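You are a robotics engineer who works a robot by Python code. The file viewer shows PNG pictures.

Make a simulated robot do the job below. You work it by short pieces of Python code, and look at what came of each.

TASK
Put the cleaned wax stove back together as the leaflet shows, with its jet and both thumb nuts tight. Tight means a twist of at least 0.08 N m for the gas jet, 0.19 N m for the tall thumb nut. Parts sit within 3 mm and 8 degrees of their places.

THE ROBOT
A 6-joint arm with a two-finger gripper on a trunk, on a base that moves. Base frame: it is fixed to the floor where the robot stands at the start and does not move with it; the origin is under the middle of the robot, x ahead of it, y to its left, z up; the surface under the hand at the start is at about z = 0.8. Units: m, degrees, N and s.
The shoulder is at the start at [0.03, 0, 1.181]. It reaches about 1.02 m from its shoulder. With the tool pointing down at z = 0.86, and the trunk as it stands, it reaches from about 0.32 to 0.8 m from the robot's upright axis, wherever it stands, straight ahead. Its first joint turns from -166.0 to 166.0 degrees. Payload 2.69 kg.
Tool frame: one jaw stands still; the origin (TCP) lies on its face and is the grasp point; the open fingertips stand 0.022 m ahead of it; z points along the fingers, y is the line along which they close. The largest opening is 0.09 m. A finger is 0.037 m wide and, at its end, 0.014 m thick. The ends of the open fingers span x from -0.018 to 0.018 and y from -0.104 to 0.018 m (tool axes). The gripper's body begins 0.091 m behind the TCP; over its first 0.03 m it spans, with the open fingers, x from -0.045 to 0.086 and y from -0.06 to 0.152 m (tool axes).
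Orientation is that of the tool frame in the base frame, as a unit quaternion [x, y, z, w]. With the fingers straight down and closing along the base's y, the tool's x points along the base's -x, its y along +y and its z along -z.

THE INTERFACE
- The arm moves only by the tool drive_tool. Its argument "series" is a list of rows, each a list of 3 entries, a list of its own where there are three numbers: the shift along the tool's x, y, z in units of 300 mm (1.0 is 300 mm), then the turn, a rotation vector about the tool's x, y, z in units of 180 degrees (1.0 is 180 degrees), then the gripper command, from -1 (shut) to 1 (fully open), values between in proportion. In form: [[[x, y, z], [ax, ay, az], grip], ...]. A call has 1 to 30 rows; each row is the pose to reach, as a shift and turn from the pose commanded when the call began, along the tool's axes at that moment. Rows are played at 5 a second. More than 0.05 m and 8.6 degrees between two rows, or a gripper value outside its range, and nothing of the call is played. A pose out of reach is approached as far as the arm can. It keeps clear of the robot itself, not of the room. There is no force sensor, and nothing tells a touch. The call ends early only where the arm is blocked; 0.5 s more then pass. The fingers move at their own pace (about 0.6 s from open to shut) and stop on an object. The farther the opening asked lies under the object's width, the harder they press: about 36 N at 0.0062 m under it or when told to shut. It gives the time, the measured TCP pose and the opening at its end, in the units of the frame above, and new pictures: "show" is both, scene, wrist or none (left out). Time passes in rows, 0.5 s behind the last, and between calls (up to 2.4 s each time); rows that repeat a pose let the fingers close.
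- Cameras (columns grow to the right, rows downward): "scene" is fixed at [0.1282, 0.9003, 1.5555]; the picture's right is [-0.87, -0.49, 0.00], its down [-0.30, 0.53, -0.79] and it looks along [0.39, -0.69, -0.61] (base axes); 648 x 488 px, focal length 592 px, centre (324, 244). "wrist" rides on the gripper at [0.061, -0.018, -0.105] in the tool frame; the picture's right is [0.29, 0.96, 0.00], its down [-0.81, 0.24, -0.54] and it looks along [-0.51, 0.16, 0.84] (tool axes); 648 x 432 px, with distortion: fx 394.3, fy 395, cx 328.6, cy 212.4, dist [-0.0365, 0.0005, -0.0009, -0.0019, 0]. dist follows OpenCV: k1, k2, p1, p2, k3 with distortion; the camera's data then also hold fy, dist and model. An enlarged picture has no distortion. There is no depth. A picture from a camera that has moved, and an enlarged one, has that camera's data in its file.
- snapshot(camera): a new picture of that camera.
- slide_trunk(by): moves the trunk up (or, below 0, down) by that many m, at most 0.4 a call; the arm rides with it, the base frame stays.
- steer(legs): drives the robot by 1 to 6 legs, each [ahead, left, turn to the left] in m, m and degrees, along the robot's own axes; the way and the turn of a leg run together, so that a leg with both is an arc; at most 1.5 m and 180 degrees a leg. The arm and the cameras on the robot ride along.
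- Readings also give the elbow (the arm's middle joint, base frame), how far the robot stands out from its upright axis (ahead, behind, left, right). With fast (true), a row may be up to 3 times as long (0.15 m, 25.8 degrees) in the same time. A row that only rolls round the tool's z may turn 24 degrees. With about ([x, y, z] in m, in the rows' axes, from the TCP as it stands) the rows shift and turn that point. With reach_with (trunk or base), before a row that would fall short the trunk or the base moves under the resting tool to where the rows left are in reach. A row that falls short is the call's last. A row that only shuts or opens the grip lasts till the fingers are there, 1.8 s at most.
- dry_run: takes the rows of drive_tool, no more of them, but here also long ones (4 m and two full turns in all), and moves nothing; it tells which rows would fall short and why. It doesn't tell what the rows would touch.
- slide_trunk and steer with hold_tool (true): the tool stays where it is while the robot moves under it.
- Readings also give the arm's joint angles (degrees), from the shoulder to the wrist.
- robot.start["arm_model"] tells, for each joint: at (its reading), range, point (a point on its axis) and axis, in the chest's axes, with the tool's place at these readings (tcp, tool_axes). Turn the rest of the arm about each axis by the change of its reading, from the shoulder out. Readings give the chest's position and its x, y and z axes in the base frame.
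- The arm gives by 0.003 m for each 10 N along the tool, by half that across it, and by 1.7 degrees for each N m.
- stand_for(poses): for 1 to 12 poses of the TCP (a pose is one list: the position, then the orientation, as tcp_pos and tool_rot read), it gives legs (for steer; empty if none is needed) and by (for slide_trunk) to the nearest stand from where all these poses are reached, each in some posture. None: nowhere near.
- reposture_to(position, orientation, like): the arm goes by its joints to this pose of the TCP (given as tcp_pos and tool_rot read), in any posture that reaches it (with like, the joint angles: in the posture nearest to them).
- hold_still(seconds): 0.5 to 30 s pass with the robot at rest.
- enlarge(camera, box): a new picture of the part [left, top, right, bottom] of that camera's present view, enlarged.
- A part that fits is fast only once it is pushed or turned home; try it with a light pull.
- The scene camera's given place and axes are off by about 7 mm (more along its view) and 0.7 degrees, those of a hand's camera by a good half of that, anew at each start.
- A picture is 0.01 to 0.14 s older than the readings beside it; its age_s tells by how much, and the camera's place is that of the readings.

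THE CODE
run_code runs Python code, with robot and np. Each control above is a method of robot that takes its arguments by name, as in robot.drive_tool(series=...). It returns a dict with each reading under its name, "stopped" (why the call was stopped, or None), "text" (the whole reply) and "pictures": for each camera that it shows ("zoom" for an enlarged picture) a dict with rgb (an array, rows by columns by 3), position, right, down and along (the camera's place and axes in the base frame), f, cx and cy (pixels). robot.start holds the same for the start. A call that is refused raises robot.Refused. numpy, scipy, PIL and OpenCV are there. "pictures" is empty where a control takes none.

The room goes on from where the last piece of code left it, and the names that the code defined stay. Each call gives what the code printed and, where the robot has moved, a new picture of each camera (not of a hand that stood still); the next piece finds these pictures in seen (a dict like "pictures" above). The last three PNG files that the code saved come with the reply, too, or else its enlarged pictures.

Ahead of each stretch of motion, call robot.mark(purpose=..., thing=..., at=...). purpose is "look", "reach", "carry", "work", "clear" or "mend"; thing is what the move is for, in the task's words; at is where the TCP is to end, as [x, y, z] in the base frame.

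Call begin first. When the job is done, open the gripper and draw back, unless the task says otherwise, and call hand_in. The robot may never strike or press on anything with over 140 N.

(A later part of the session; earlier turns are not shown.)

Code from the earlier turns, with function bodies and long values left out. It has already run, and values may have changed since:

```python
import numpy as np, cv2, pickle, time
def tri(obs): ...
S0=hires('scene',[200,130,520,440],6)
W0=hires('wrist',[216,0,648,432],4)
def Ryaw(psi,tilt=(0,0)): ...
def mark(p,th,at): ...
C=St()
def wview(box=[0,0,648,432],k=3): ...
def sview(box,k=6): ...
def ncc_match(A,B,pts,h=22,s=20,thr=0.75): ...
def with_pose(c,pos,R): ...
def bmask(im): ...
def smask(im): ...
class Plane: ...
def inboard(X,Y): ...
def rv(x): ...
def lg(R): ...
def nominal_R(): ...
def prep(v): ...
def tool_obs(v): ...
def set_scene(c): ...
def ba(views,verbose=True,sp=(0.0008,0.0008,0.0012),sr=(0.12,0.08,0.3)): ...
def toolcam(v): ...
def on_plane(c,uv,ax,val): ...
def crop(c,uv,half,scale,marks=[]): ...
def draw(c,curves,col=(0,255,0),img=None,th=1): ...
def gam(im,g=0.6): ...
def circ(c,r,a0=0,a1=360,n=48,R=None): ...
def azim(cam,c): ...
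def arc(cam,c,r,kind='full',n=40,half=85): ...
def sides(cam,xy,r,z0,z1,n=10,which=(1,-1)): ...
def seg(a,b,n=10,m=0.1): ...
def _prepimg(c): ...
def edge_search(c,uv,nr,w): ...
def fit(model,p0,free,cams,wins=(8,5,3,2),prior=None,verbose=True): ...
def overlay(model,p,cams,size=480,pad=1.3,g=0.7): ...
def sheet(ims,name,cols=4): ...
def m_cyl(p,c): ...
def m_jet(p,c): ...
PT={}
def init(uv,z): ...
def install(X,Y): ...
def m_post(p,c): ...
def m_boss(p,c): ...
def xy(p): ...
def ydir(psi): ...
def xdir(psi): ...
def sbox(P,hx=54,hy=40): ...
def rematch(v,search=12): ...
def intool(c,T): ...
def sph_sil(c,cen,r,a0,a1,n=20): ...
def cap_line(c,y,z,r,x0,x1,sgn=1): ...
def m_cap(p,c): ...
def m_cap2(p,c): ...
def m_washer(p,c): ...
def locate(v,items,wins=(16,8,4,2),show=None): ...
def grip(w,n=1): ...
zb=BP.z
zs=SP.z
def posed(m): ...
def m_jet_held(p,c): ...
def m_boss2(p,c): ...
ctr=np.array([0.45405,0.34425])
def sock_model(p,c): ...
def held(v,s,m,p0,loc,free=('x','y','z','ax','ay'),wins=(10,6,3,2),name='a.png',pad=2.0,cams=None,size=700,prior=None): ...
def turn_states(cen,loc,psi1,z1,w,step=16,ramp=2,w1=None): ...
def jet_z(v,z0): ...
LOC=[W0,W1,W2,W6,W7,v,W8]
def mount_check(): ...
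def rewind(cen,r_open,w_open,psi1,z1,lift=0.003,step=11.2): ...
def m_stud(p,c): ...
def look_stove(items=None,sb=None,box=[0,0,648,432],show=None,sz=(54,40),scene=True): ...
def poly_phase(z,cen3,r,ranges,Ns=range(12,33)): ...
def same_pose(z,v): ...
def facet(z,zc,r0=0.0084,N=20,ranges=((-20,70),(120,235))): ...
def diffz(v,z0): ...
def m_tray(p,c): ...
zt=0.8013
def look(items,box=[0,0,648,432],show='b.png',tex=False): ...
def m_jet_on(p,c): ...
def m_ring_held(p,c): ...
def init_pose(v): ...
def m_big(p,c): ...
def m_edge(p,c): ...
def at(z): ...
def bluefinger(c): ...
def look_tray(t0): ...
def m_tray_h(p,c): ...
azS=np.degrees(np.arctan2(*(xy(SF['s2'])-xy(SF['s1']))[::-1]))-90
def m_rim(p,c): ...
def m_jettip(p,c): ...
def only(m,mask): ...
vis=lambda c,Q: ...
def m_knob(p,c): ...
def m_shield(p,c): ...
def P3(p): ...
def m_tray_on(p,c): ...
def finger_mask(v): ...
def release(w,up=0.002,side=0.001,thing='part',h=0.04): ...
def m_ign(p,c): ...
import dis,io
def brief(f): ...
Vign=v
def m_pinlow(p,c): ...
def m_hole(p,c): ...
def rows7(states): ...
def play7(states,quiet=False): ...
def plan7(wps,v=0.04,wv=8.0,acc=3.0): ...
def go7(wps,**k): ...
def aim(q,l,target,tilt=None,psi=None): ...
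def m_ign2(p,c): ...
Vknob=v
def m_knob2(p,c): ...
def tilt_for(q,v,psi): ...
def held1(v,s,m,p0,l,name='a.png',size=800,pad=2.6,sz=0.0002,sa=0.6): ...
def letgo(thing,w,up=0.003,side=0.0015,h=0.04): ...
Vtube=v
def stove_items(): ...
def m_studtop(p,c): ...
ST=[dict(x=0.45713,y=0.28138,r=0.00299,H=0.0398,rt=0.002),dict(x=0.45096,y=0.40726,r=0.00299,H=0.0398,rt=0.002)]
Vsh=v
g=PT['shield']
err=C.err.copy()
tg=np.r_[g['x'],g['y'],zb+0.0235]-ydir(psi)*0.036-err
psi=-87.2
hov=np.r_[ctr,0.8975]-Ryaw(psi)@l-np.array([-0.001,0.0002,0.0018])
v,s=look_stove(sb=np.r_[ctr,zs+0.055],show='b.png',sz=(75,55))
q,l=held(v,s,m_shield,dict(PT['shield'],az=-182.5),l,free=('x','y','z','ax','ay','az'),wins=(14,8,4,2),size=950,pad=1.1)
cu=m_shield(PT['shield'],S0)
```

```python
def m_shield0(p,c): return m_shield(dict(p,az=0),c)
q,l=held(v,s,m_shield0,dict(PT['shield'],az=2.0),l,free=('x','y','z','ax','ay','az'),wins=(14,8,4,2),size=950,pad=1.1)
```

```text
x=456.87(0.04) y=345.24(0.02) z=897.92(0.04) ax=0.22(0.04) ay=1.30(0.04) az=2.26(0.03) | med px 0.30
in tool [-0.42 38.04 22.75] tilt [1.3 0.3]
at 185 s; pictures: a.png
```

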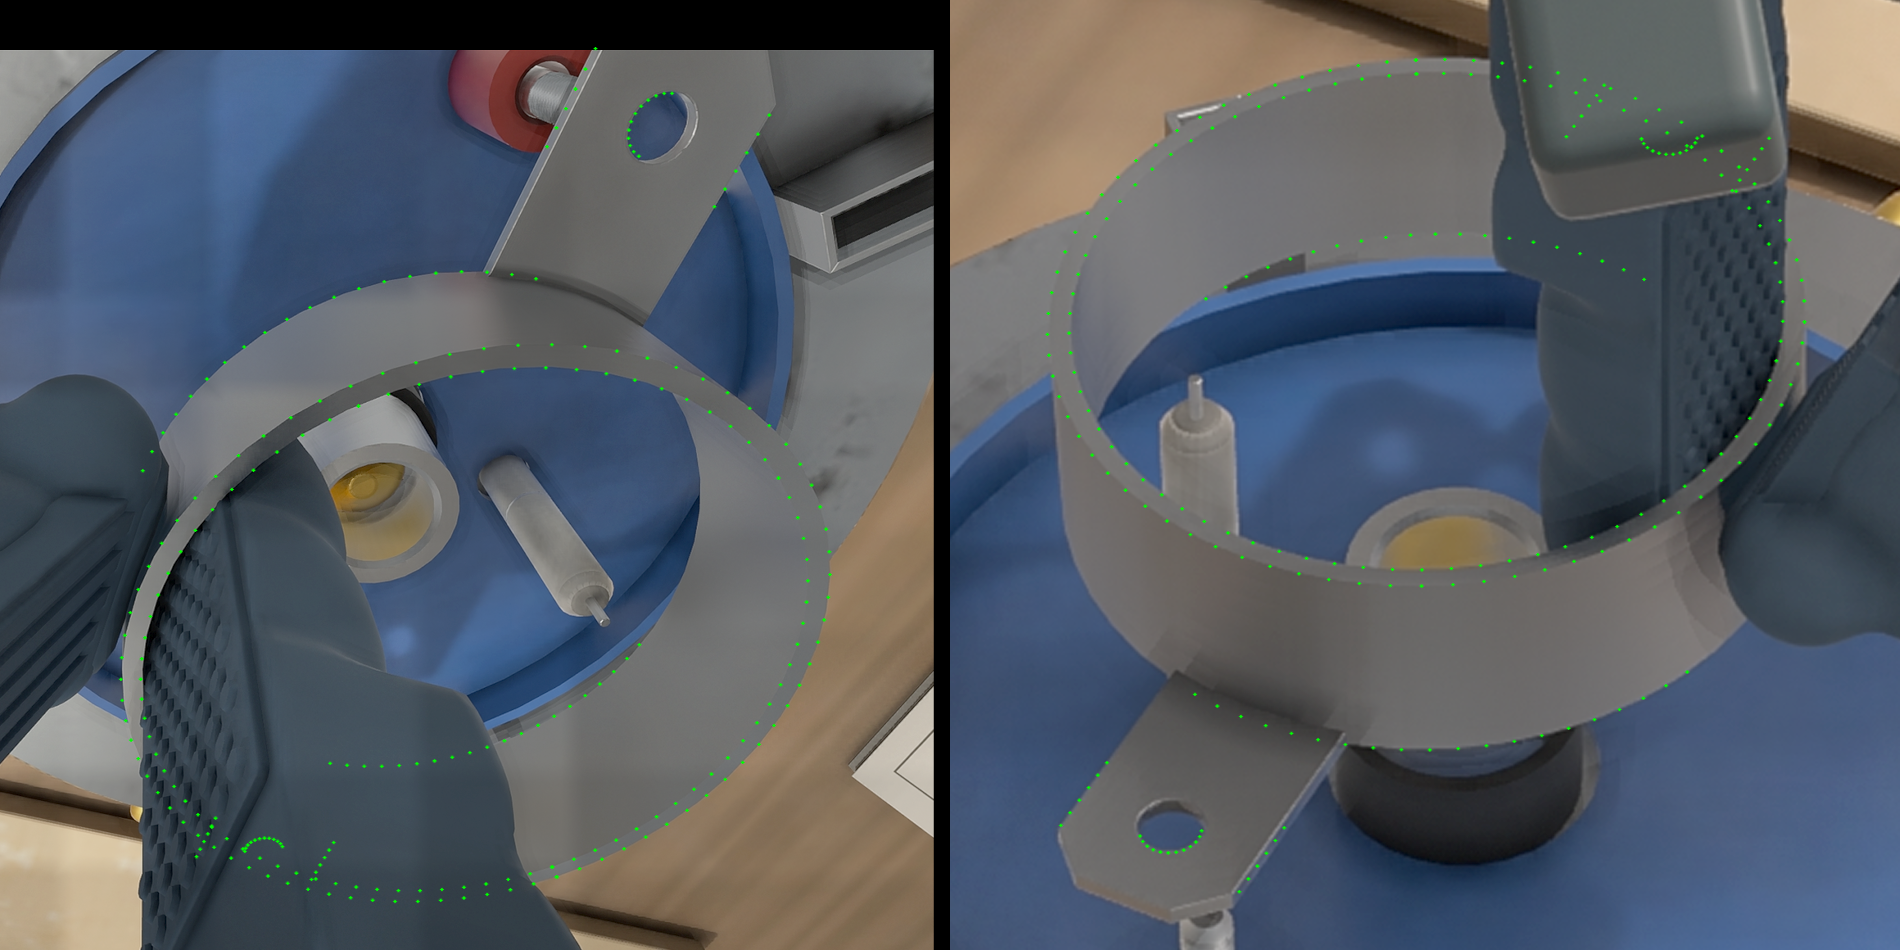

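```python
mid=(np.array([ST[0]['x'],ST[0]['y']])+np.array([ST[1]['x'],ST[1]['y']]))/2
psi=C.psi+azS-q['az']; tl=C.tilt-np.array([q['ax'],q['ay']])
pA=aim(q,l,np.r_[mid,0.8955],tl,psi); pB=aim(q,l,np.r_[mid,0.8878],tl,psi)
mark('carry','wind shield',pB)
play7([np.r_[(C.p+pA)/2,(C.psi+psi)/2,C.w,(C.tilt+tl)/2],np.r_[pA,psi,C.w,tl],np.r_[pA*0.45+pB*0.55,psi,C.w,tl],np.r_[pB,psi,C.w,tl]])
EXTRA=[]
v,s=look_stove(sb=np.r_[ctr,zs+0.045],sz=(75,55))
q,l=held(v,s,m_shield0,dict(PT['shield'],az=2.8),l,free=('x','y','z','ax','ay','az'),wins=(10,6,4,2),size=950,pad=1.1)
```

```text
t 186.4 cmd [0.4147 0.3418 0.9084] yaw -86.6 | meas-cmd mm [ 0.16 -0.44 -0.22] deg [ 0.1   0.   -0.19] | w 5.4 (cmd 2.0) j7 131.1 chest z 1.1808
cam in read tool [ 0.0621 -0.019  -0.1078]  in cmd tool [ 0.0615 -0.0186 -0.1076]
dx=0.58(0.02) dy=1.08(0.04) dz=0.12(0.03) | med px 0.31
true tcp [0.4149 0.3429 0.9099] true-cmd mm [0.21 1.05 1.44]
x=453.20(0.04) y=344.33(0.02) z=888.27(0.04) ax=-0.08(0.04) ay=0.00(0.04) az=2.02(0.04) | med px 0.32
in tool [-0.42 37.8  22.42] tilt [ 0.  -0.1]
at 186 s; pictures: scene, wrist, a.png
```

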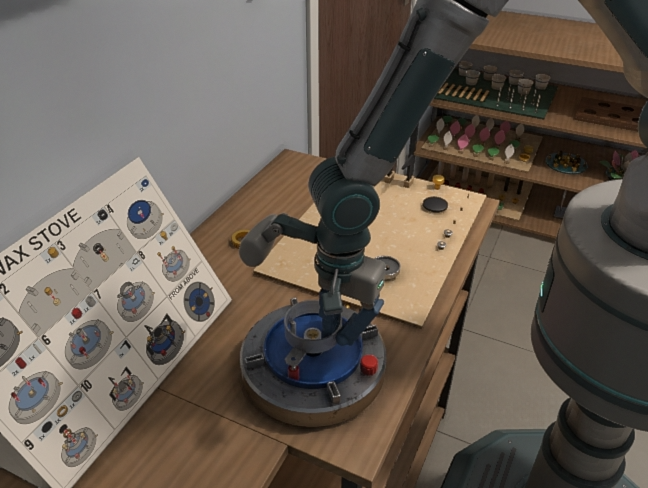

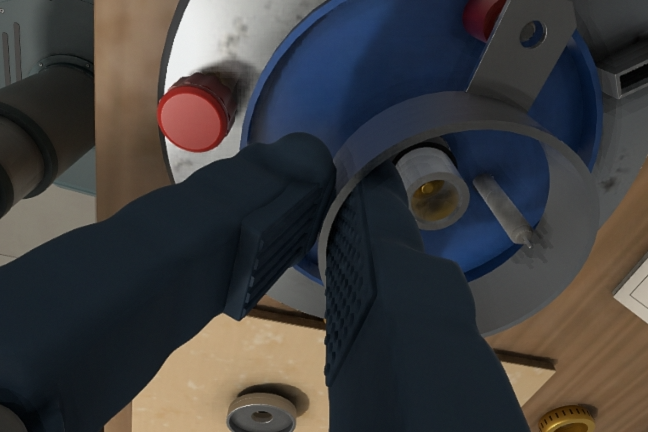

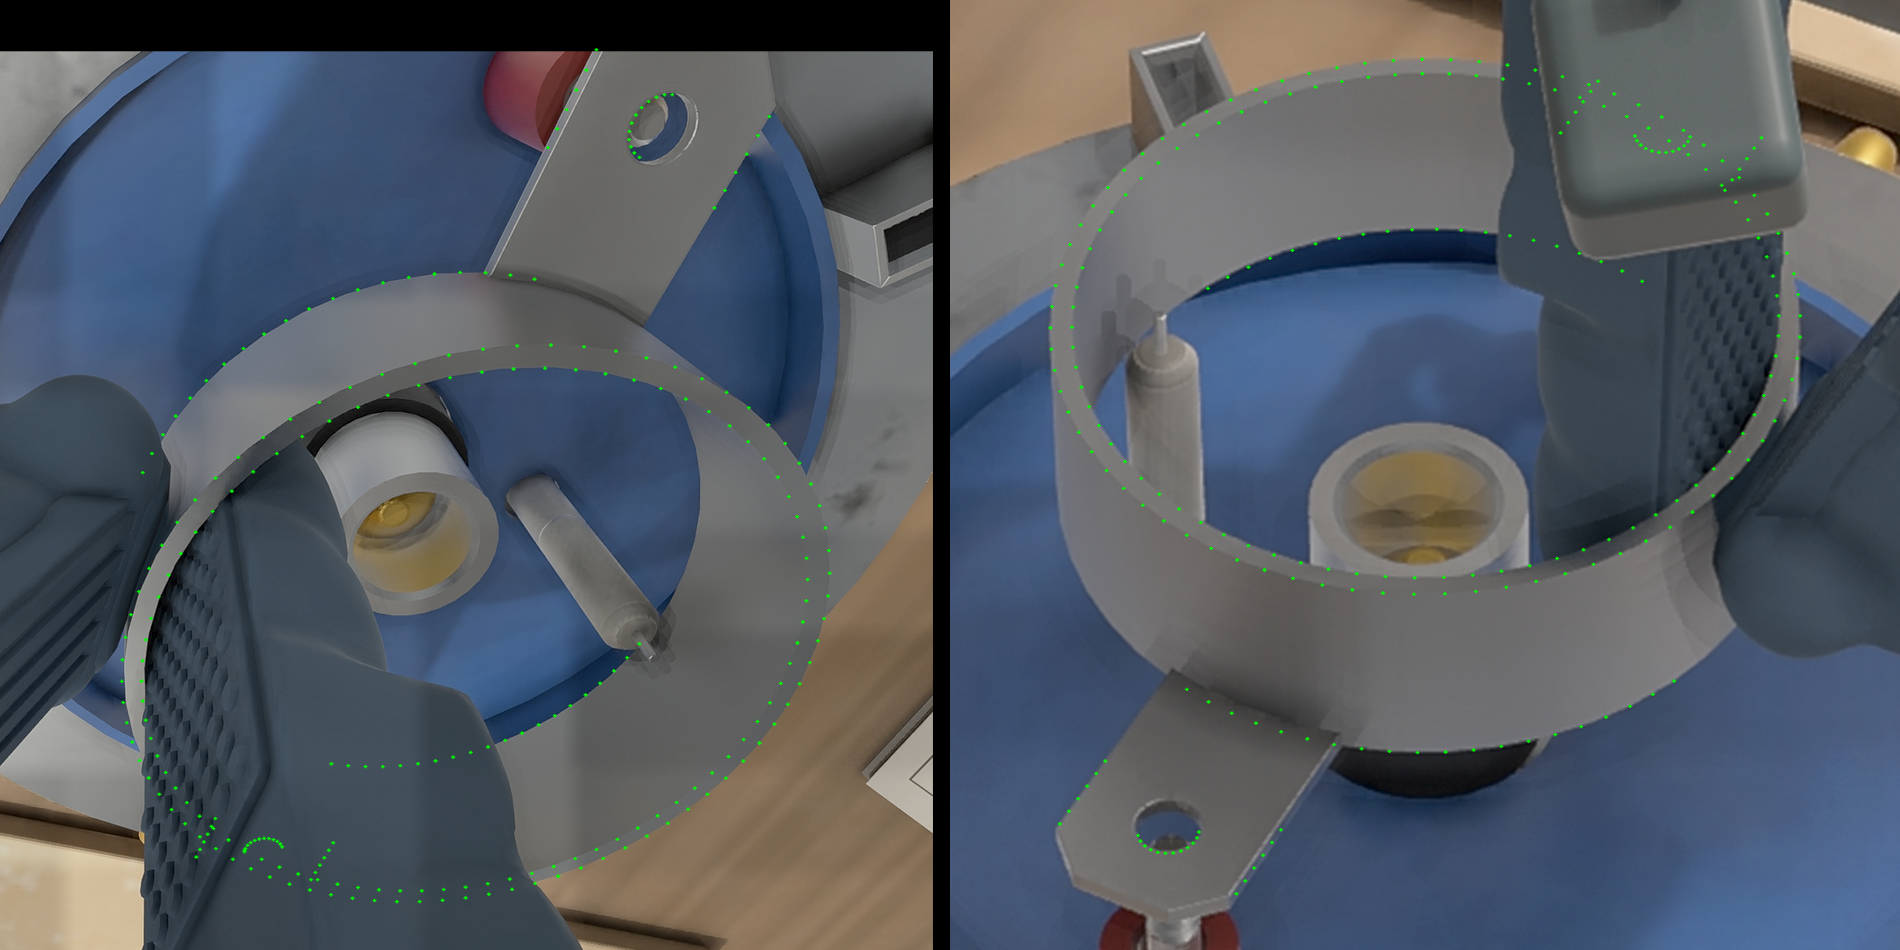

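```python
psi=C.psi+0.8; tl=C.tilt.copy()
pA=aim(q,l,np.r_[mid,0.8878],tl,psi); pB=aim(q,l,np.r_[mid,0.8852],tl,psi)
mark('carry','wind shield',pB)
play7([np.r_[pA,psi,C.w,tl],np.r_[pA*0.6+pB*0.4,psi,C.w,tl],np.r_[pB,psi,C.w,tl]])
v,s=look_stove(sb=np.r_[ctr,zs+0.045],sz=(75,55))
q,l=held(v,s,m_shield0,dict(PT['shield'],az=2.8),l,free=('x','y','z','ax','ay','az'),wins=(10,6,4,2),size=950,pad=1.1)
```

```text
t 187.4 cmd [0.4156 0.3413 0.9053] yaw -85.8 | meas-cmd mm [ 0.79 -0.3   2.25] deg [-0.05 -0.   -0.18] | w 5.4 (cmd 2.0) j7 130.0 chest z 1.1808
cam in read tool [ 0.0626 -0.0208 -0.1056]  in cmd tool [ 0.0624 -0.0198 -0.1078]
dx=0.56(0.02) dy=0.51(0.03) dz=-0.73(0.03) | med px 0.32
true tcp [0.4157 0.3421 0.9068] true-cmd mm [0.08 0.83 1.43]
x=454.24(0.03) y=344.19(0.02) z=884.94(0.04) ax=-0.09(0.04) ay=-0.15(0.04) az=3.13(0.04) | med px 0.45
in tool [-0.52 38.1  22.69] tilt [-0.1 -0.1]
at 187 s; pictures: scene, wrist, a.png
```

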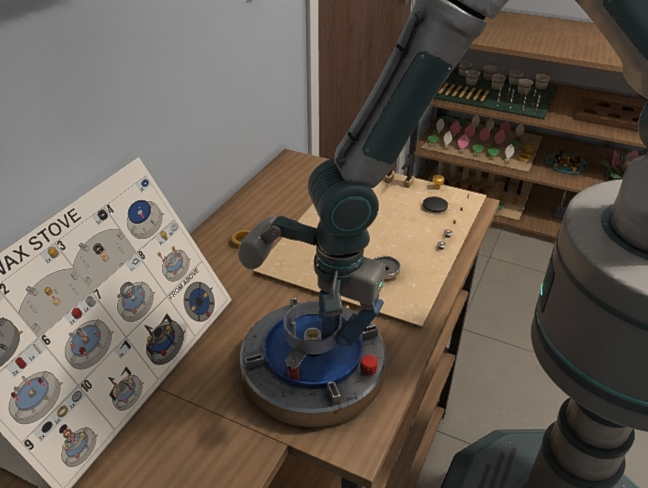

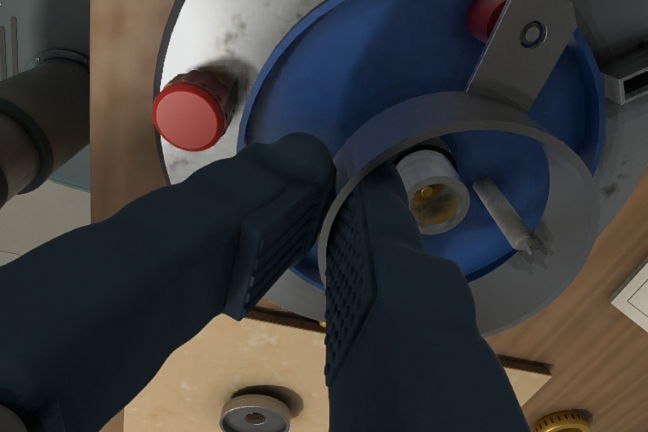

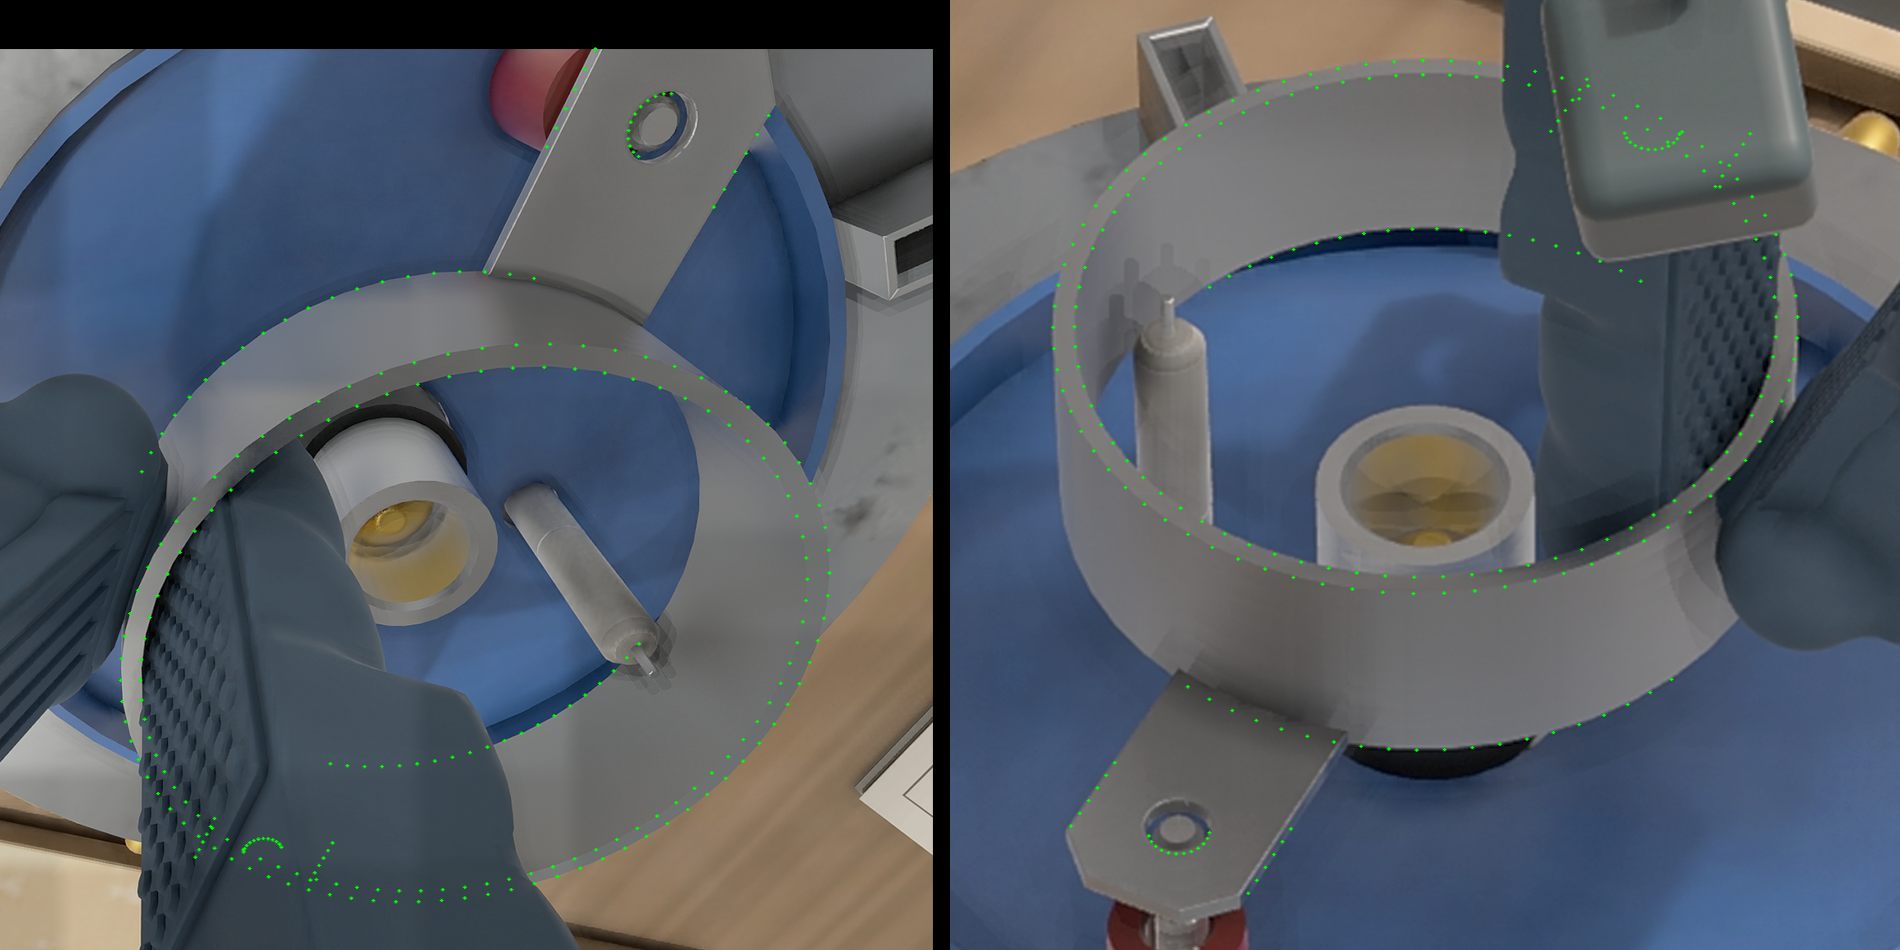

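```python
psi=C.psi-0.2
pB=aim(q,l,np.r_[mid,0.879],tl,psi); p0=C.p.copy()
mark('carry','wind shield',pB-[0,0,0.009])
play7([np.r_[pB[:2],p0[2]+(pB[2]-p0[2])*u,psi,C.w,tl] for u in (0.25,0.6,1.0)])
v,s=look_stove(sb=np.r_[ctr,zs+0.045],sz=(75,55))
q,l=held(v,s,m_shield0,dict(PT['shield'],az=2.8),l,free=('x','y','z','ax','ay','az'),wins=(10,6,4,2),size=950,pad=1.1)
if abs(q['ax'])<0.6 and abs(q['ay'])<0.8 and q['z']<0.8798:
    pB=aim(q,l,np.r_[mid,zs+0.0236],tl,psi); p0=C.p.copy()
    play7([np.r_[pB[:2],p0[2]+(pB[2]-p0[2])*u,psi,C.w,tl] for u in (0.3,0.62,0.87,1.0)])
    v,s=look_stove(sb=np.r_[ctr,zs+0.04],sz=(75,55))
    q,l=held(v,s,m_shield0,dict(PT['shield'],az=2.8),l,free=('x','y','z','ax','ay','az'),wins=(10,6,4,2),size=950,pad=1.1)
print('shield foot above stove top',(q['z']-zs)*1000)
```

```text
t 188.2 cmd [0.4154 0.3416 0.8994] yaw -86.0 | meas-cmd mm [0.89 0.03 1.49] deg [-0.06 -0.    0.18] | w 5.4 (cmd 2.0) j7 129.9 chest z 1.1808
cam in read tool [ 0.061  -0.0203 -0.1071]  in cmd tool [ 0.061  -0.0196 -0.1085]
dx=0.54(0.02) dy=0.23(0.03) dz=-0.39(0.03) | med px 0.28
true tcp [0.4157 0.3419 0.9011] true-cmd mm [0.27 0.29 1.74]
x=454.26(0.03) y=343.95(0.02) z=879.21(0.04) ax=-0.08(0.04) ay=-0.18(0.04) az=2.64(0.03) | med px 0.34
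in tool [-0.54 38.16 22.78] tilt [-0.2 -0.1]
t 189.4 cmd [0.4152 0.3419 0.8902] yaw -86.0 | meas-cmd mm [-0.09  0.36  3.06] deg [-0.53 -0.34  0.01] | w 5.4 (cmd 2.0) j7 131.5 chest z 1.1797
cam in read tool [ 0.0612 -0.0197 -0.1063]  in cmd tool [ 0.0626 -0.0203 -0.1087]
dx=0.84(0.02) dy=0.13(0.05) dz=-0.32(0.04) | med px 0.47
true tcp [0.4153 0.3426 0.8936] true-cmd mm [0.07 0.63 3.33]
x=454.03(0.04) y=344.37(0.02) z=872.56(0.05) ax=-0.91(0.04) ay=-1.01(0.05) az=3.09(0.04) | med px 0.50
in tool [-0.67 38.24 22.03] tilt [-0.9 -1. ]
shield foot above stove top 26.126030006364264
at 189 s; pictures: scene, wrist, a.png
```

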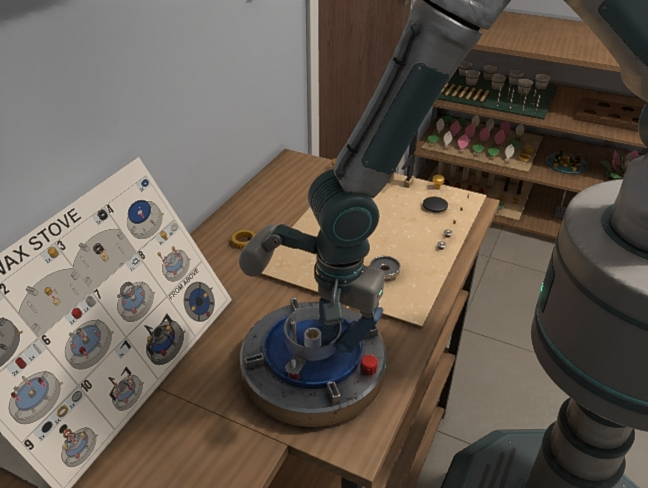

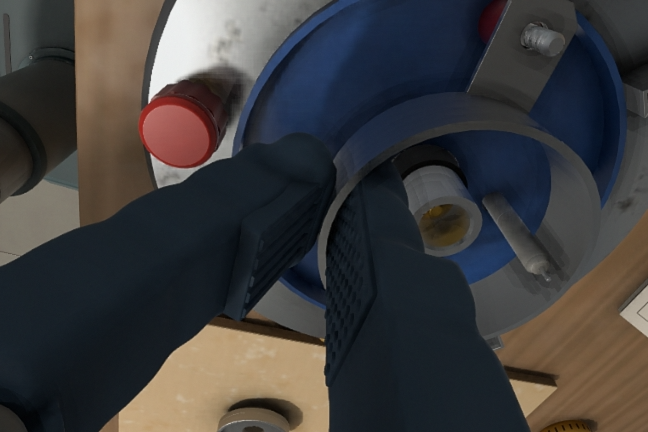

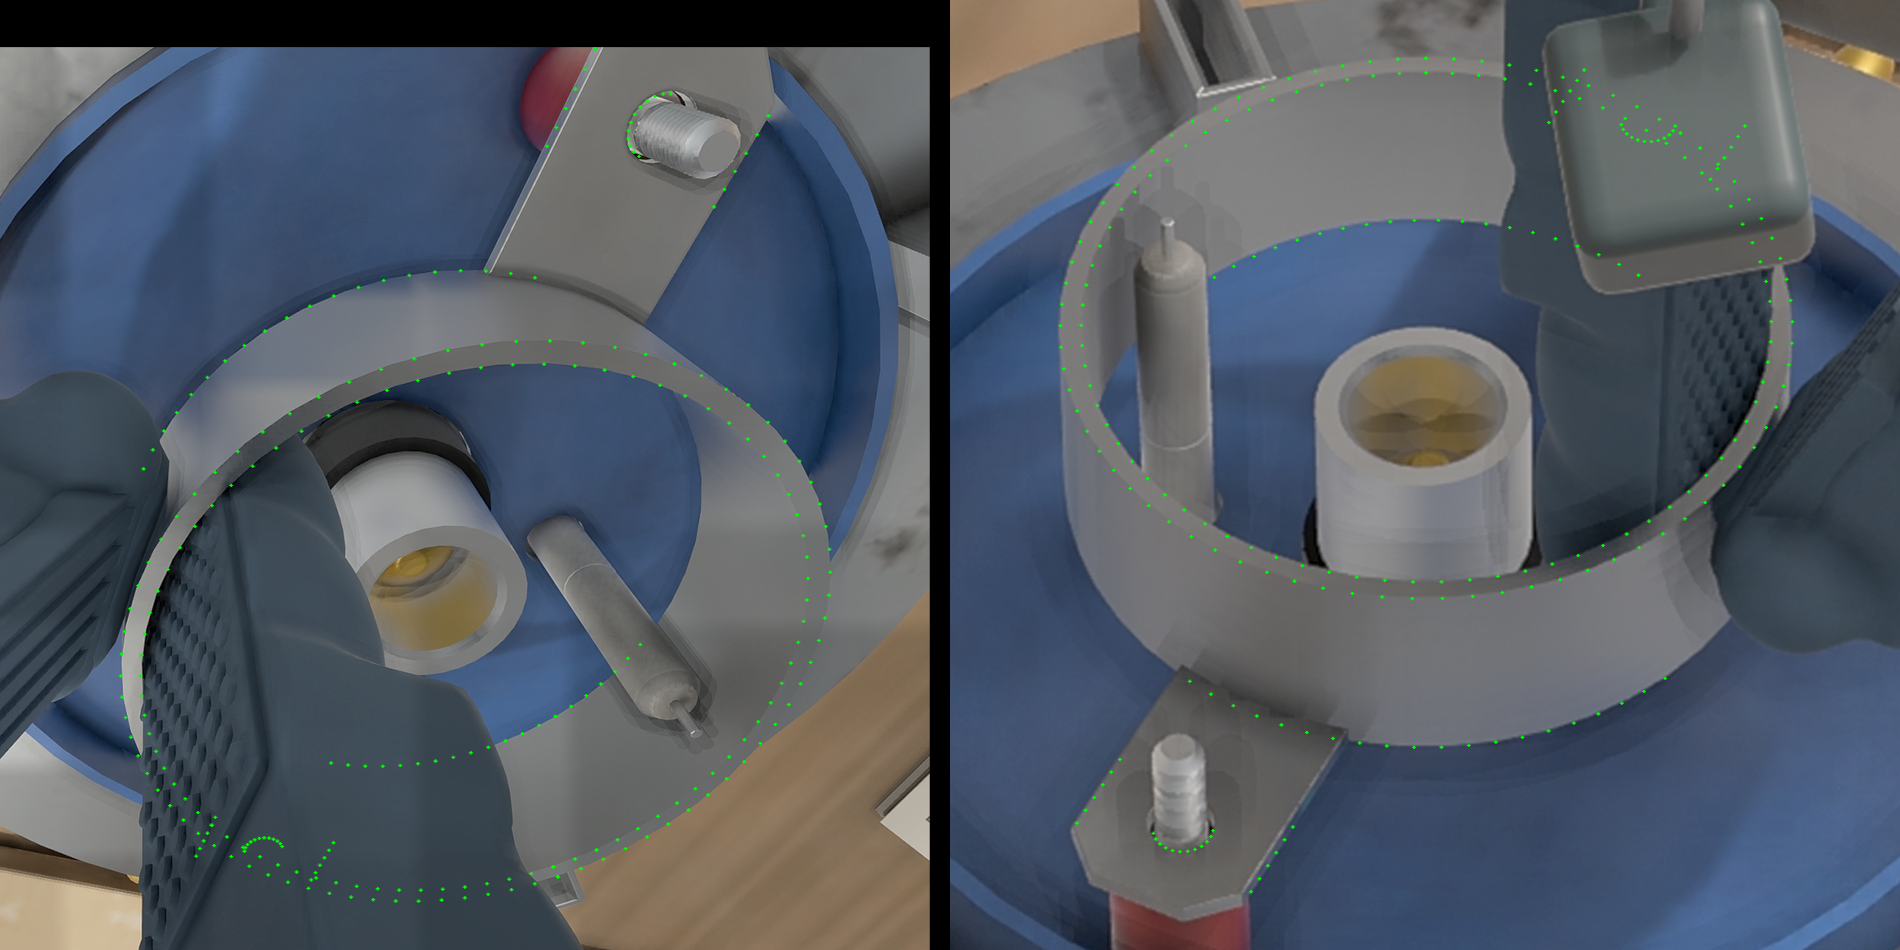

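```python
p0=C.p.copy(); psi0=C.psi; psi=C.psi-0.45
cen=p0+Ryaw(psi0,tl)@l
p1=cen-Ryaw(psi,tl)@l
mark('carry','wind shield',p1)
play7([np.r_[p1+[0,0,0.003],psi,C.w,tl],np.r_[p1+[0,0,0.0035],psi,C.w,tl],np.r_[p1+[0,0,0.0018],psi,C.w,tl],np.r_[p1+[0,0,0.0003],psi,C.w,tl]])
v,s=look_stove(sb=np.r_[ctr,zs+0.04],sz=(75,55))
q,l=held(v,s,m_shield0,dict(PT['shield'],az=2.8),l,free=('x','y','z','ax','ay','az'),wins=(10,6,4,2),size=950,pad=1.1)
print('shield foot above stove top',(q['z']-zs)*1000)
```

```text
t 190.5 cmd [0.4152 0.3422 0.8905] yaw -86.5 | meas-cmd mm [ 0.23 -1.44  1.46] deg [ 0.02 -0.08  0.15] | w 5.4 (cmd 2.0) j7 130.7 chest z 1.1797
cam in read tool [ 0.0615 -0.0197 -0.1061]  in cmd tool [ 0.06   -0.0198 -0.1076]
dx=0.74(0.02) dy=1.44(0.04) dz=-0.02(0.04) | med px 0.42
true tcp [0.4154 0.3428 0.8924] true-cmd mm [0.21 0.57 1.84]
x=454.13(0.04) y=344.52(0.02) z=871.00(0.04) ax=-0.42(0.04) ay=-0.77(0.05) az=2.80(0.04) | med px 0.45
in tool [-0.58 38.29 22.24] tilt [-0.7 -0.5]
shield foot above stove top 24.56156963610423
at 191 s; pictures: scene, wrist, a.png
```

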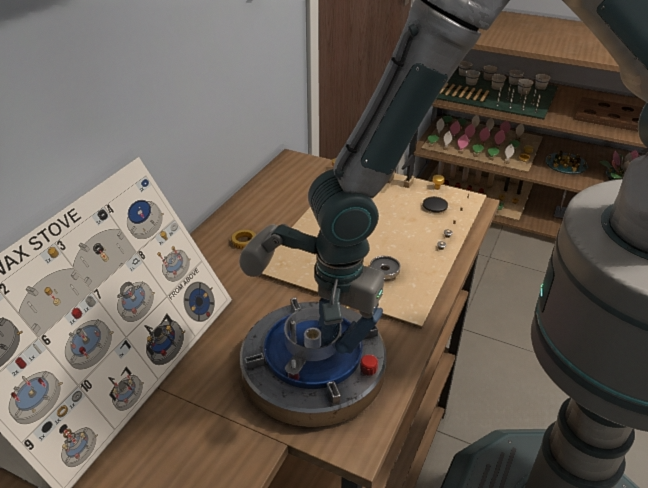

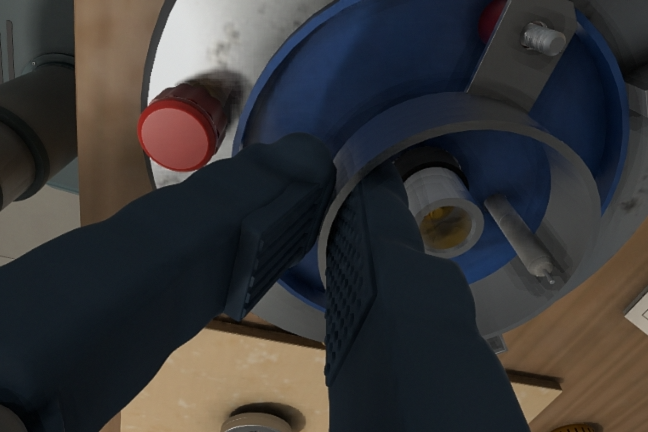

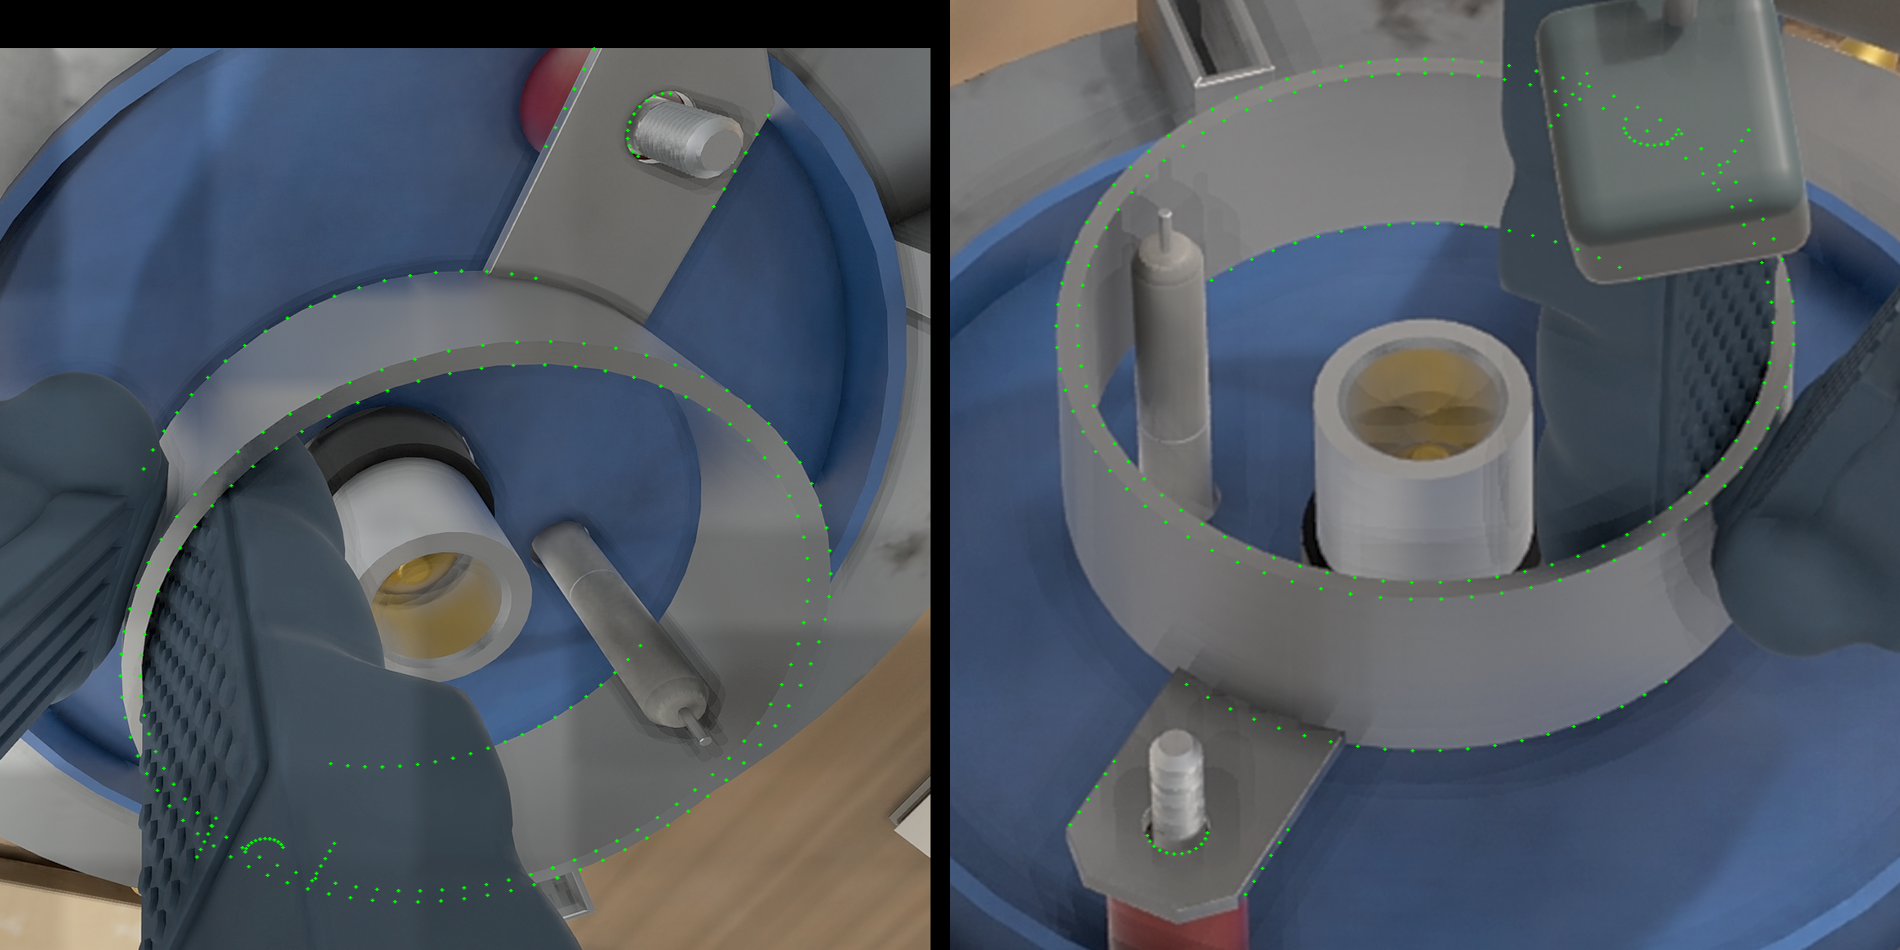

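```python
def tile(c,P,half,size=480,g=0.7):
    d=crop(c,c.proj(np.array(P)),half,size/(2*half)); return cv2.resize(gam(d.img,g),(size,size))
n1=tri([(S0,(1430,287)),(W0,(480,50))]); print(n1)
n2=S0.onz(np.array([[820,240.]]),zt); print(n2)
ims=[tile(S0,n1[0]-[0,0,0.015],60,640),tile(W0,n1[0],100,640),tile(Vign,n1[0],220,640),tile(S0,n2[0]+[0,0,0.015],60,640)]
print([ (k,np.round(c.pos,3), np.round(c.proj(n1[0])), np.round(c.proj(n2[0]))) for k,c in enumerate(LOC)])
sheet(ims,'a.png',cols=2)
```

```text
(array([ 0.4634, -0.2537,  0.8404]), [np.float64(0.00039709243026134005), np.float64(0.00039709243026138185)])
[[ 0.714  -0.2313  0.8013]]
[(0, array([ 0.432, -0.27 ,  1.201]), array([480.,  52.]), array([310., 928.])), (1, array([ 0.434, -0.114,  1.092]), array([  873., -1555.]), array([ -891., -1352.])), (2, array([ 0.445, -0.08 ,  0.97 ]), array([ 4525., -8384.]), array([33056., 72663.])), (3, array([0.495, 0.3  , 1.01 ]), array([-9842., 10503.]), array([-1726.,  6867.])), (4, array([0.497, 0.298, 0.983]), array([-6534.,  7174.]), array([-1289.,  5683.])), (5, array([0.497, 0.298, 0.98 ]), array([-6144.,  6831.]), array([-1217.,  5535.])), (6, array([0.476, 0.404, 0.98 ]), array([1412., 1839.]), array([2054., 1621.])), (7, array([0.51 , 0.375, 0.976]), array([2877., 1548.]), array([4194.,  813.])), (8, array([0.478, 0.403, 0.976]), array([1480., 1846.]), array([2141., 1619.])), (9, array([0.471, 0.406, 0.976]), array([1275., 1855.]), array([1902., 1665.])), (10, array([0.479, 0.403, 0.976]), array([1490., 1835.]), array([2147., 1603.])), (11, array([0.445, 0.283, 0.977]), array([1358., 4341.]), array([4117., 5974.])), (12, array([0.392, 0.343, 0.978]), array([-4961.,   -36.]), array([-1520.,  1152.])), (13, array([0.396, 0.369, 0.978]), array([-1664.,  1271.]), array([-377.,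 1534.])), (14, array([0.399, 0.375, 0.978]), array([-1231.,  1436.]), array([-142., 1605.])), (15, array([0.419, 0.397, 0.977]), array([ -90., 1736.]), array([ 618., 1731.])), (16, array([0.392, 0.355, 0.978]), array([-2824.,   866.]), array([-870., 1387.])), (17, array([0.394, 0.364, 0.978]), array([-1994.,  1185.]), array([-527., 1501.])), (18, array([0.404, 0.382, 0.978]), array([-794., 1575.]), array([ 126., 1663.])), (19, array([0.411, 0.389, 0.978]), array([-454., 1663.]), array([ 351., 1706.])), (20, array([0.42 , 0.397, 0.978]), array([ -27., 1763.]), array([ 672., 1741.])), (21, array([0.56 , 0.241, 0.946]), array([13191.,  7907.]), array([-3879.,  -103.])), (22, array([0.392, 0.334, 1.007]), array([-8680., -2682.]), array([-2260.,   570.])), (23, array([0.394, 0.335, 0.969]), array([-16386.,  -4759.]), array([-2756.,   671.])), (24, array([0.394, 0.335, 0.965]), array([-17882.,  -5153.]), array([-2812.,   683.])), (25, array([0.52 , 0.17 , 0.958]), array([103844.,  62419.]), array([-2327.,   320.])), (26, array([0.34 , 0.126, 0.965]), array([-3713.,  -222.]), array([-1078.,  1140.])), (27, array([0.397, 0.264, 1.021]), array([-5371., -1685.]), array([-1640.,   634.])), (28, array([0.397, 0.265, 0.975]), array([-9936., -2835.]), array([-2109.,   757.])), (29, array([ 0.301, -0.184,  0.965]), array([179., 933.]), array([ 353., 1438.])), (30, array([0.511, 0.389, 1.02 ]), array([ 8083., -1199.]), array([ 65069., -43408.])), (31, array([0.512, 0.391, 0.974]), array([12150., -1835.]), array([-22441.,  15714.])), (32, array([ 0.427, -0.3  ,  0.982]), array([439.,  -2.]), array([-2963., -2615.])), (33, array([ 0.429, -0.297,  0.954]), array([352.,  22.]), array([-4621., -3721.])), (34, array([0.531, 0.298, 1.009]), array([-8059.,  9381.]), array([-1487.,  6998.])), (35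, array([0.533, 0.297, 0.992]), array([-6156.,  7384.]), array([-1122.,  5973.])), (36, array([0.532, 0.297, 0.988]), array([-5806.,  7039.]), array([-1060.,  5815.])), (37, array([ 0.555, -0.201,  0.962]), array([2313., -395.]), array([ -814., -1338.])), (38, array([ 0.557, -0.203,  0.952]), array([2441., -394.]), array([ -953., -1421.])), (39, array([0.295, 0.324, 0.992]), array([-6868.,  -677.]), array([-2158.,  1035.])), (40, array([0.295, 0.324, 0.982]), array([-7583.,  -719.]), array([-2255.,  1074.])), (41, array([0.294, 0.325, 0.974]), array([-7993.,  -687.]), array([-2287.,  1110.])), (42, array([0.315, 0.055, 0.962]), array([-2330.,   304.]), array([-687., 1260.])), (43, array([0.391, 0.332, 1.001]), array([-9239., -2774.]), array([-2295.,   598.])), (44, array([0.394, 0.332, 0.984]), array([-12012.,  -3544.]), array([-2517.,   637.])), (45, array([ 0.535, -0.116,  0.968]), array([-1695., -3486.]), array([ 38., 760.])), (46, array([0.394, 0.404, 1.02 ]), array([ 619., 1701.]), array([1174., 1644.])), (47, array([0.388, 0.404, 1.008]), array([ 621., 1726.]), array([1179., 1647.])), (48, array([0.388, 0.402, 1.005]), array([ 591., 1734.]), array([1155., 1656.])), (49, array([0.388, 0.402, 1.   ]), array([ 586., 1754.]), array([1156., 1674.])), (50, array([0.387, 0.404, 0.991]), array([ 584., 1761.]), array([1156., 1676.])), (51, array([0.388, 0.403, 0.991]), array([ 593., 1780.]), array([1169., 1694.]))]
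at 191 s; pictures: a.png
```

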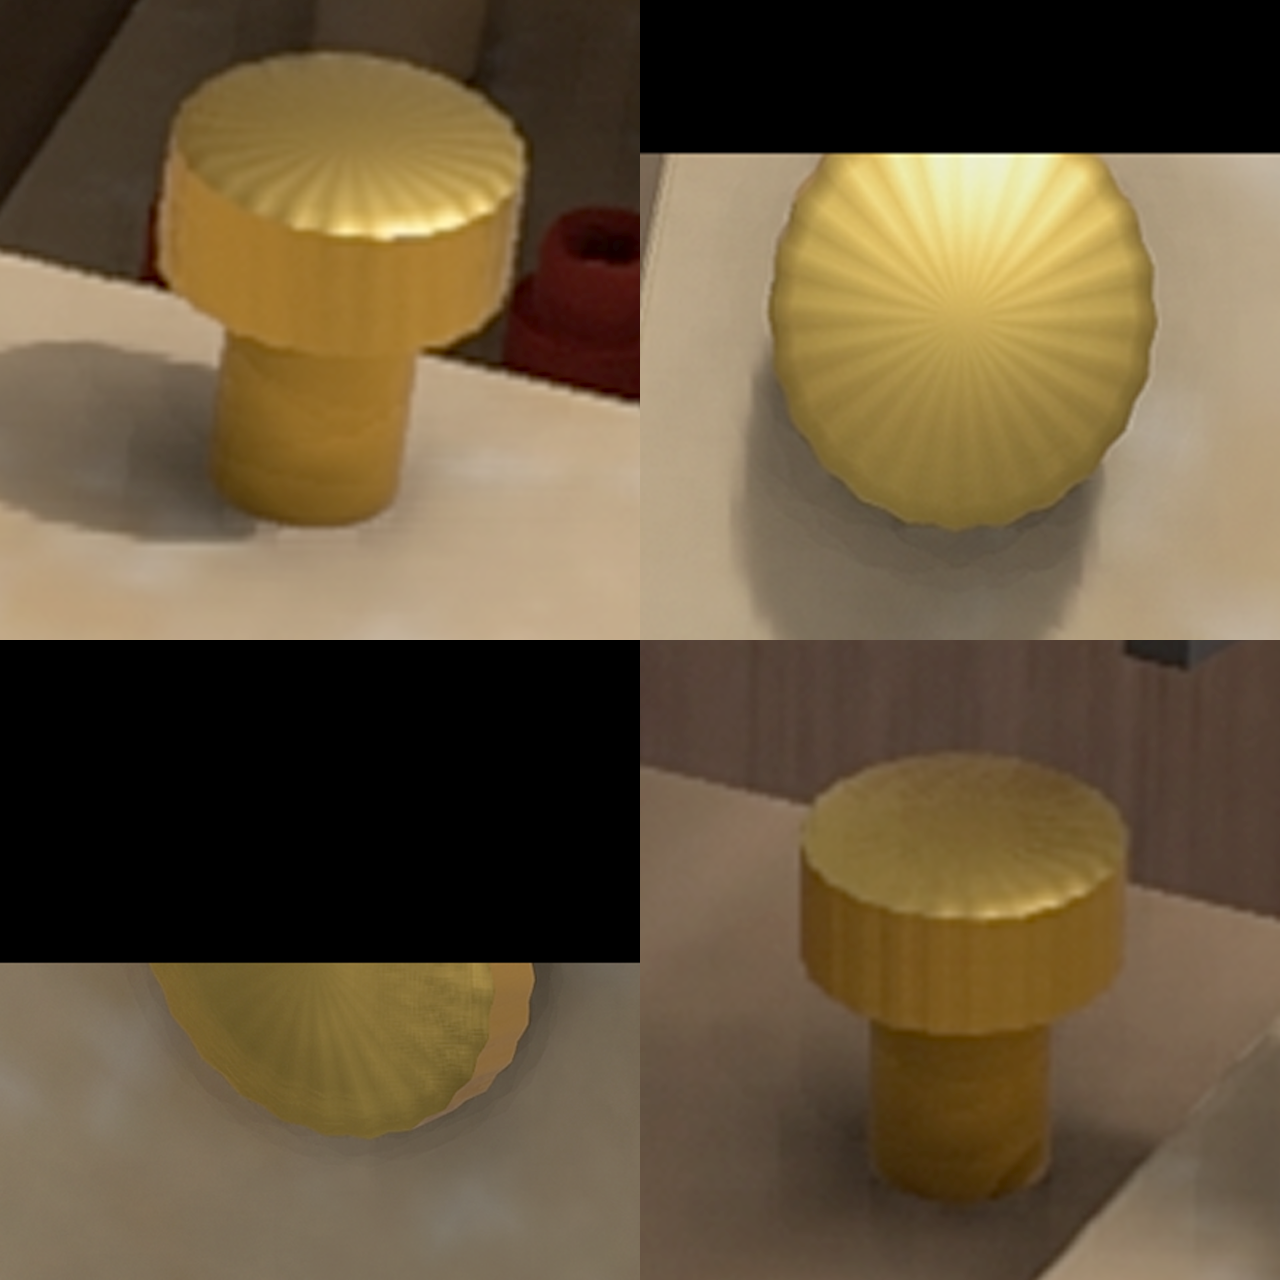

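```python
code='''
def m_nut(p,c):
    o=(p['x'],p['y']); z=p['z']
    cu=[arc(c,(*o,z+p['H']),p['r'],n=72)]
    el=np.degrees(np.arctan2(c.pos[2]-z,np.hypot(c.pos[0]-o[0],c.pos[1]-o[1])))
    if el<78: cu+=[arc(c,(*o,z+p['h']),p['r'],'front',half=70,n=48)]
    if el<66: cu+=[arc(c,(*o,z),p['rs'],'front',half=70 if el<55 else 45,n=32)]
    if el<50: cu+=sides(c,o,p['rs'],z+0.001,z+0.008,8)+sides(c,o,p['r'],z+p['h']+0.001,z+p['H']-0.001,8)
    return cu
'''
open('lib8.py','w').write(code); exec(code)
n1p=dict(x=0.4634,y=-0.2537,z=zb,H=0.0285,h=0.018,r=0.0128,rs=0.007)
n1p=fit(m_nut,n1p,['x','y','H','h','r','rs'],[S0,W0,Vign],wins=(8,5,3,2))
n2p=fit(m_nut,dict(n1p,x=0.714,y=-0.2313,z=zt),['x','y'],[S0],wins=(8,5,3,2))
PT['n1']=n1p; PT['n2']=n2p
sheet(overlay(m_nut,n1p,[S0,W0,Vign],size=480)+overlay(m_nut,n2p,[S0,W0],size=480),'a.png',cols=3)
bw=S0.onz(np.array([[1111,812.]]),zb+0.014)[0]; cp=S0.onz(np.array([[1412,441.]]),zb+0.012)[0]; rg=S0.onz(np.array([[264,640.]]),zt+0.014)[0]
print(bw,cp,rg)
sheet([tile(S0,bw-[0,0,0.005],115,640),tile(Vtube,bw-[0,0,0.005],220,640),tile(LOC[46],bw,130,640),tile(S0,cp,100,640),tile(Vknob,cp,300,640),tile(W0,cp,200,640),tile(S0,rg-[0,0,0.005],100,640),tile(W0,rg,110,640),tile(Vsh,rg,130,640)],'c.png',cols=3)
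```

```text
x=463.46(0.02) y=-253.84(0.02) H=27.95(0.04) h=17.83(0.08) r=12.24(0.02) rs=6.83(0.06) | med px 0.33
x=712.33(0.05) y=-227.91(0.06) | med px 0.25
[0.4487 0.0759 0.8264] [ 0.4397 -0.1739  0.8244] [0.7454 0.1188 0.8153]
at 191 s; pictures: a.png, c.png
```

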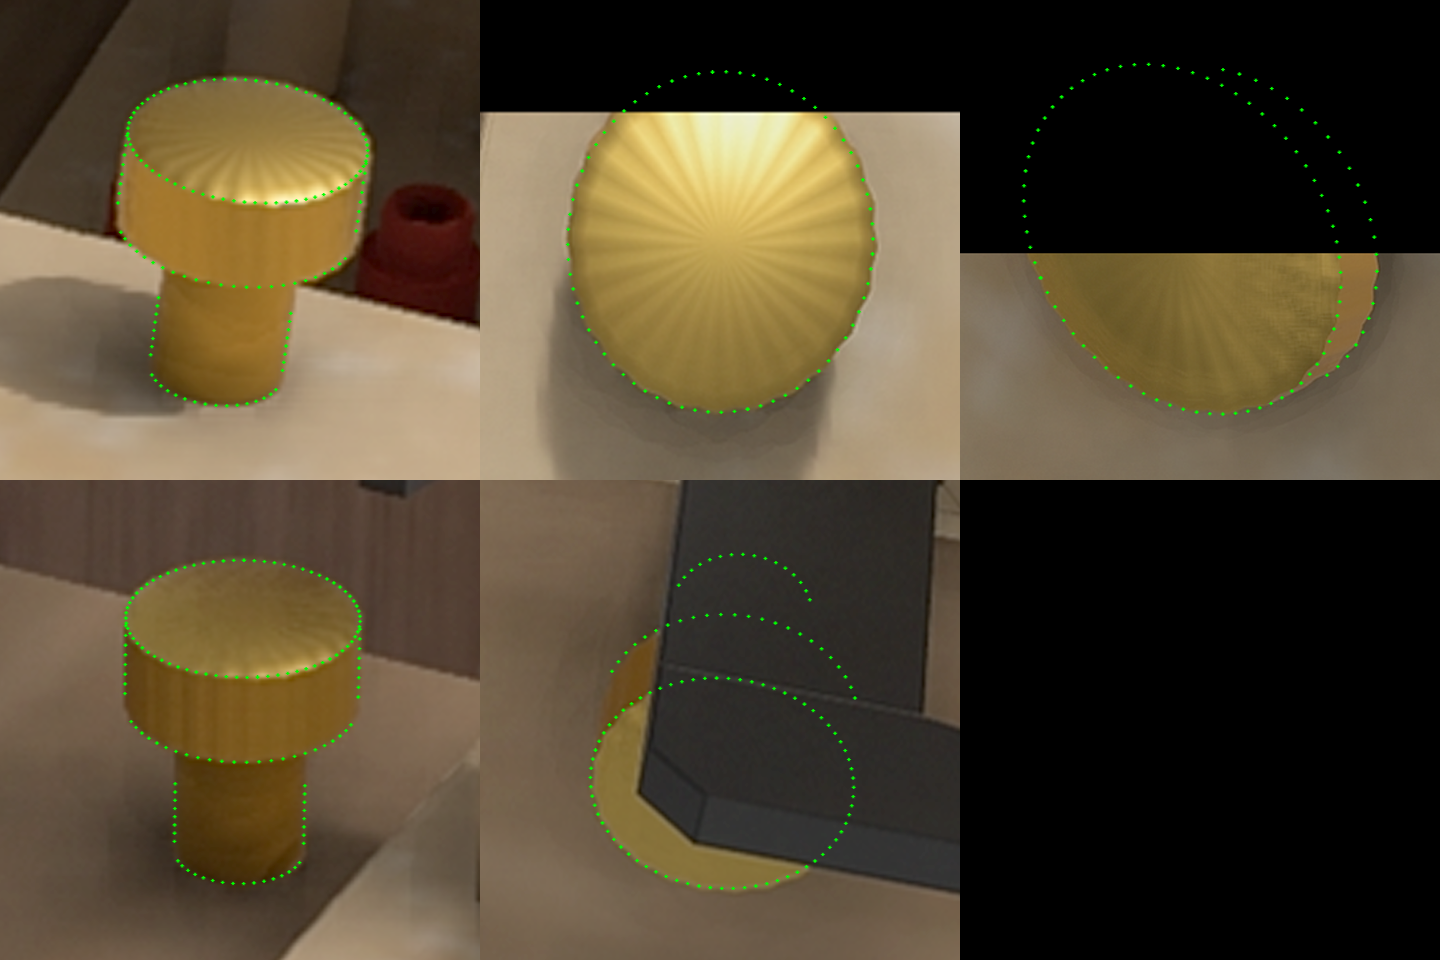

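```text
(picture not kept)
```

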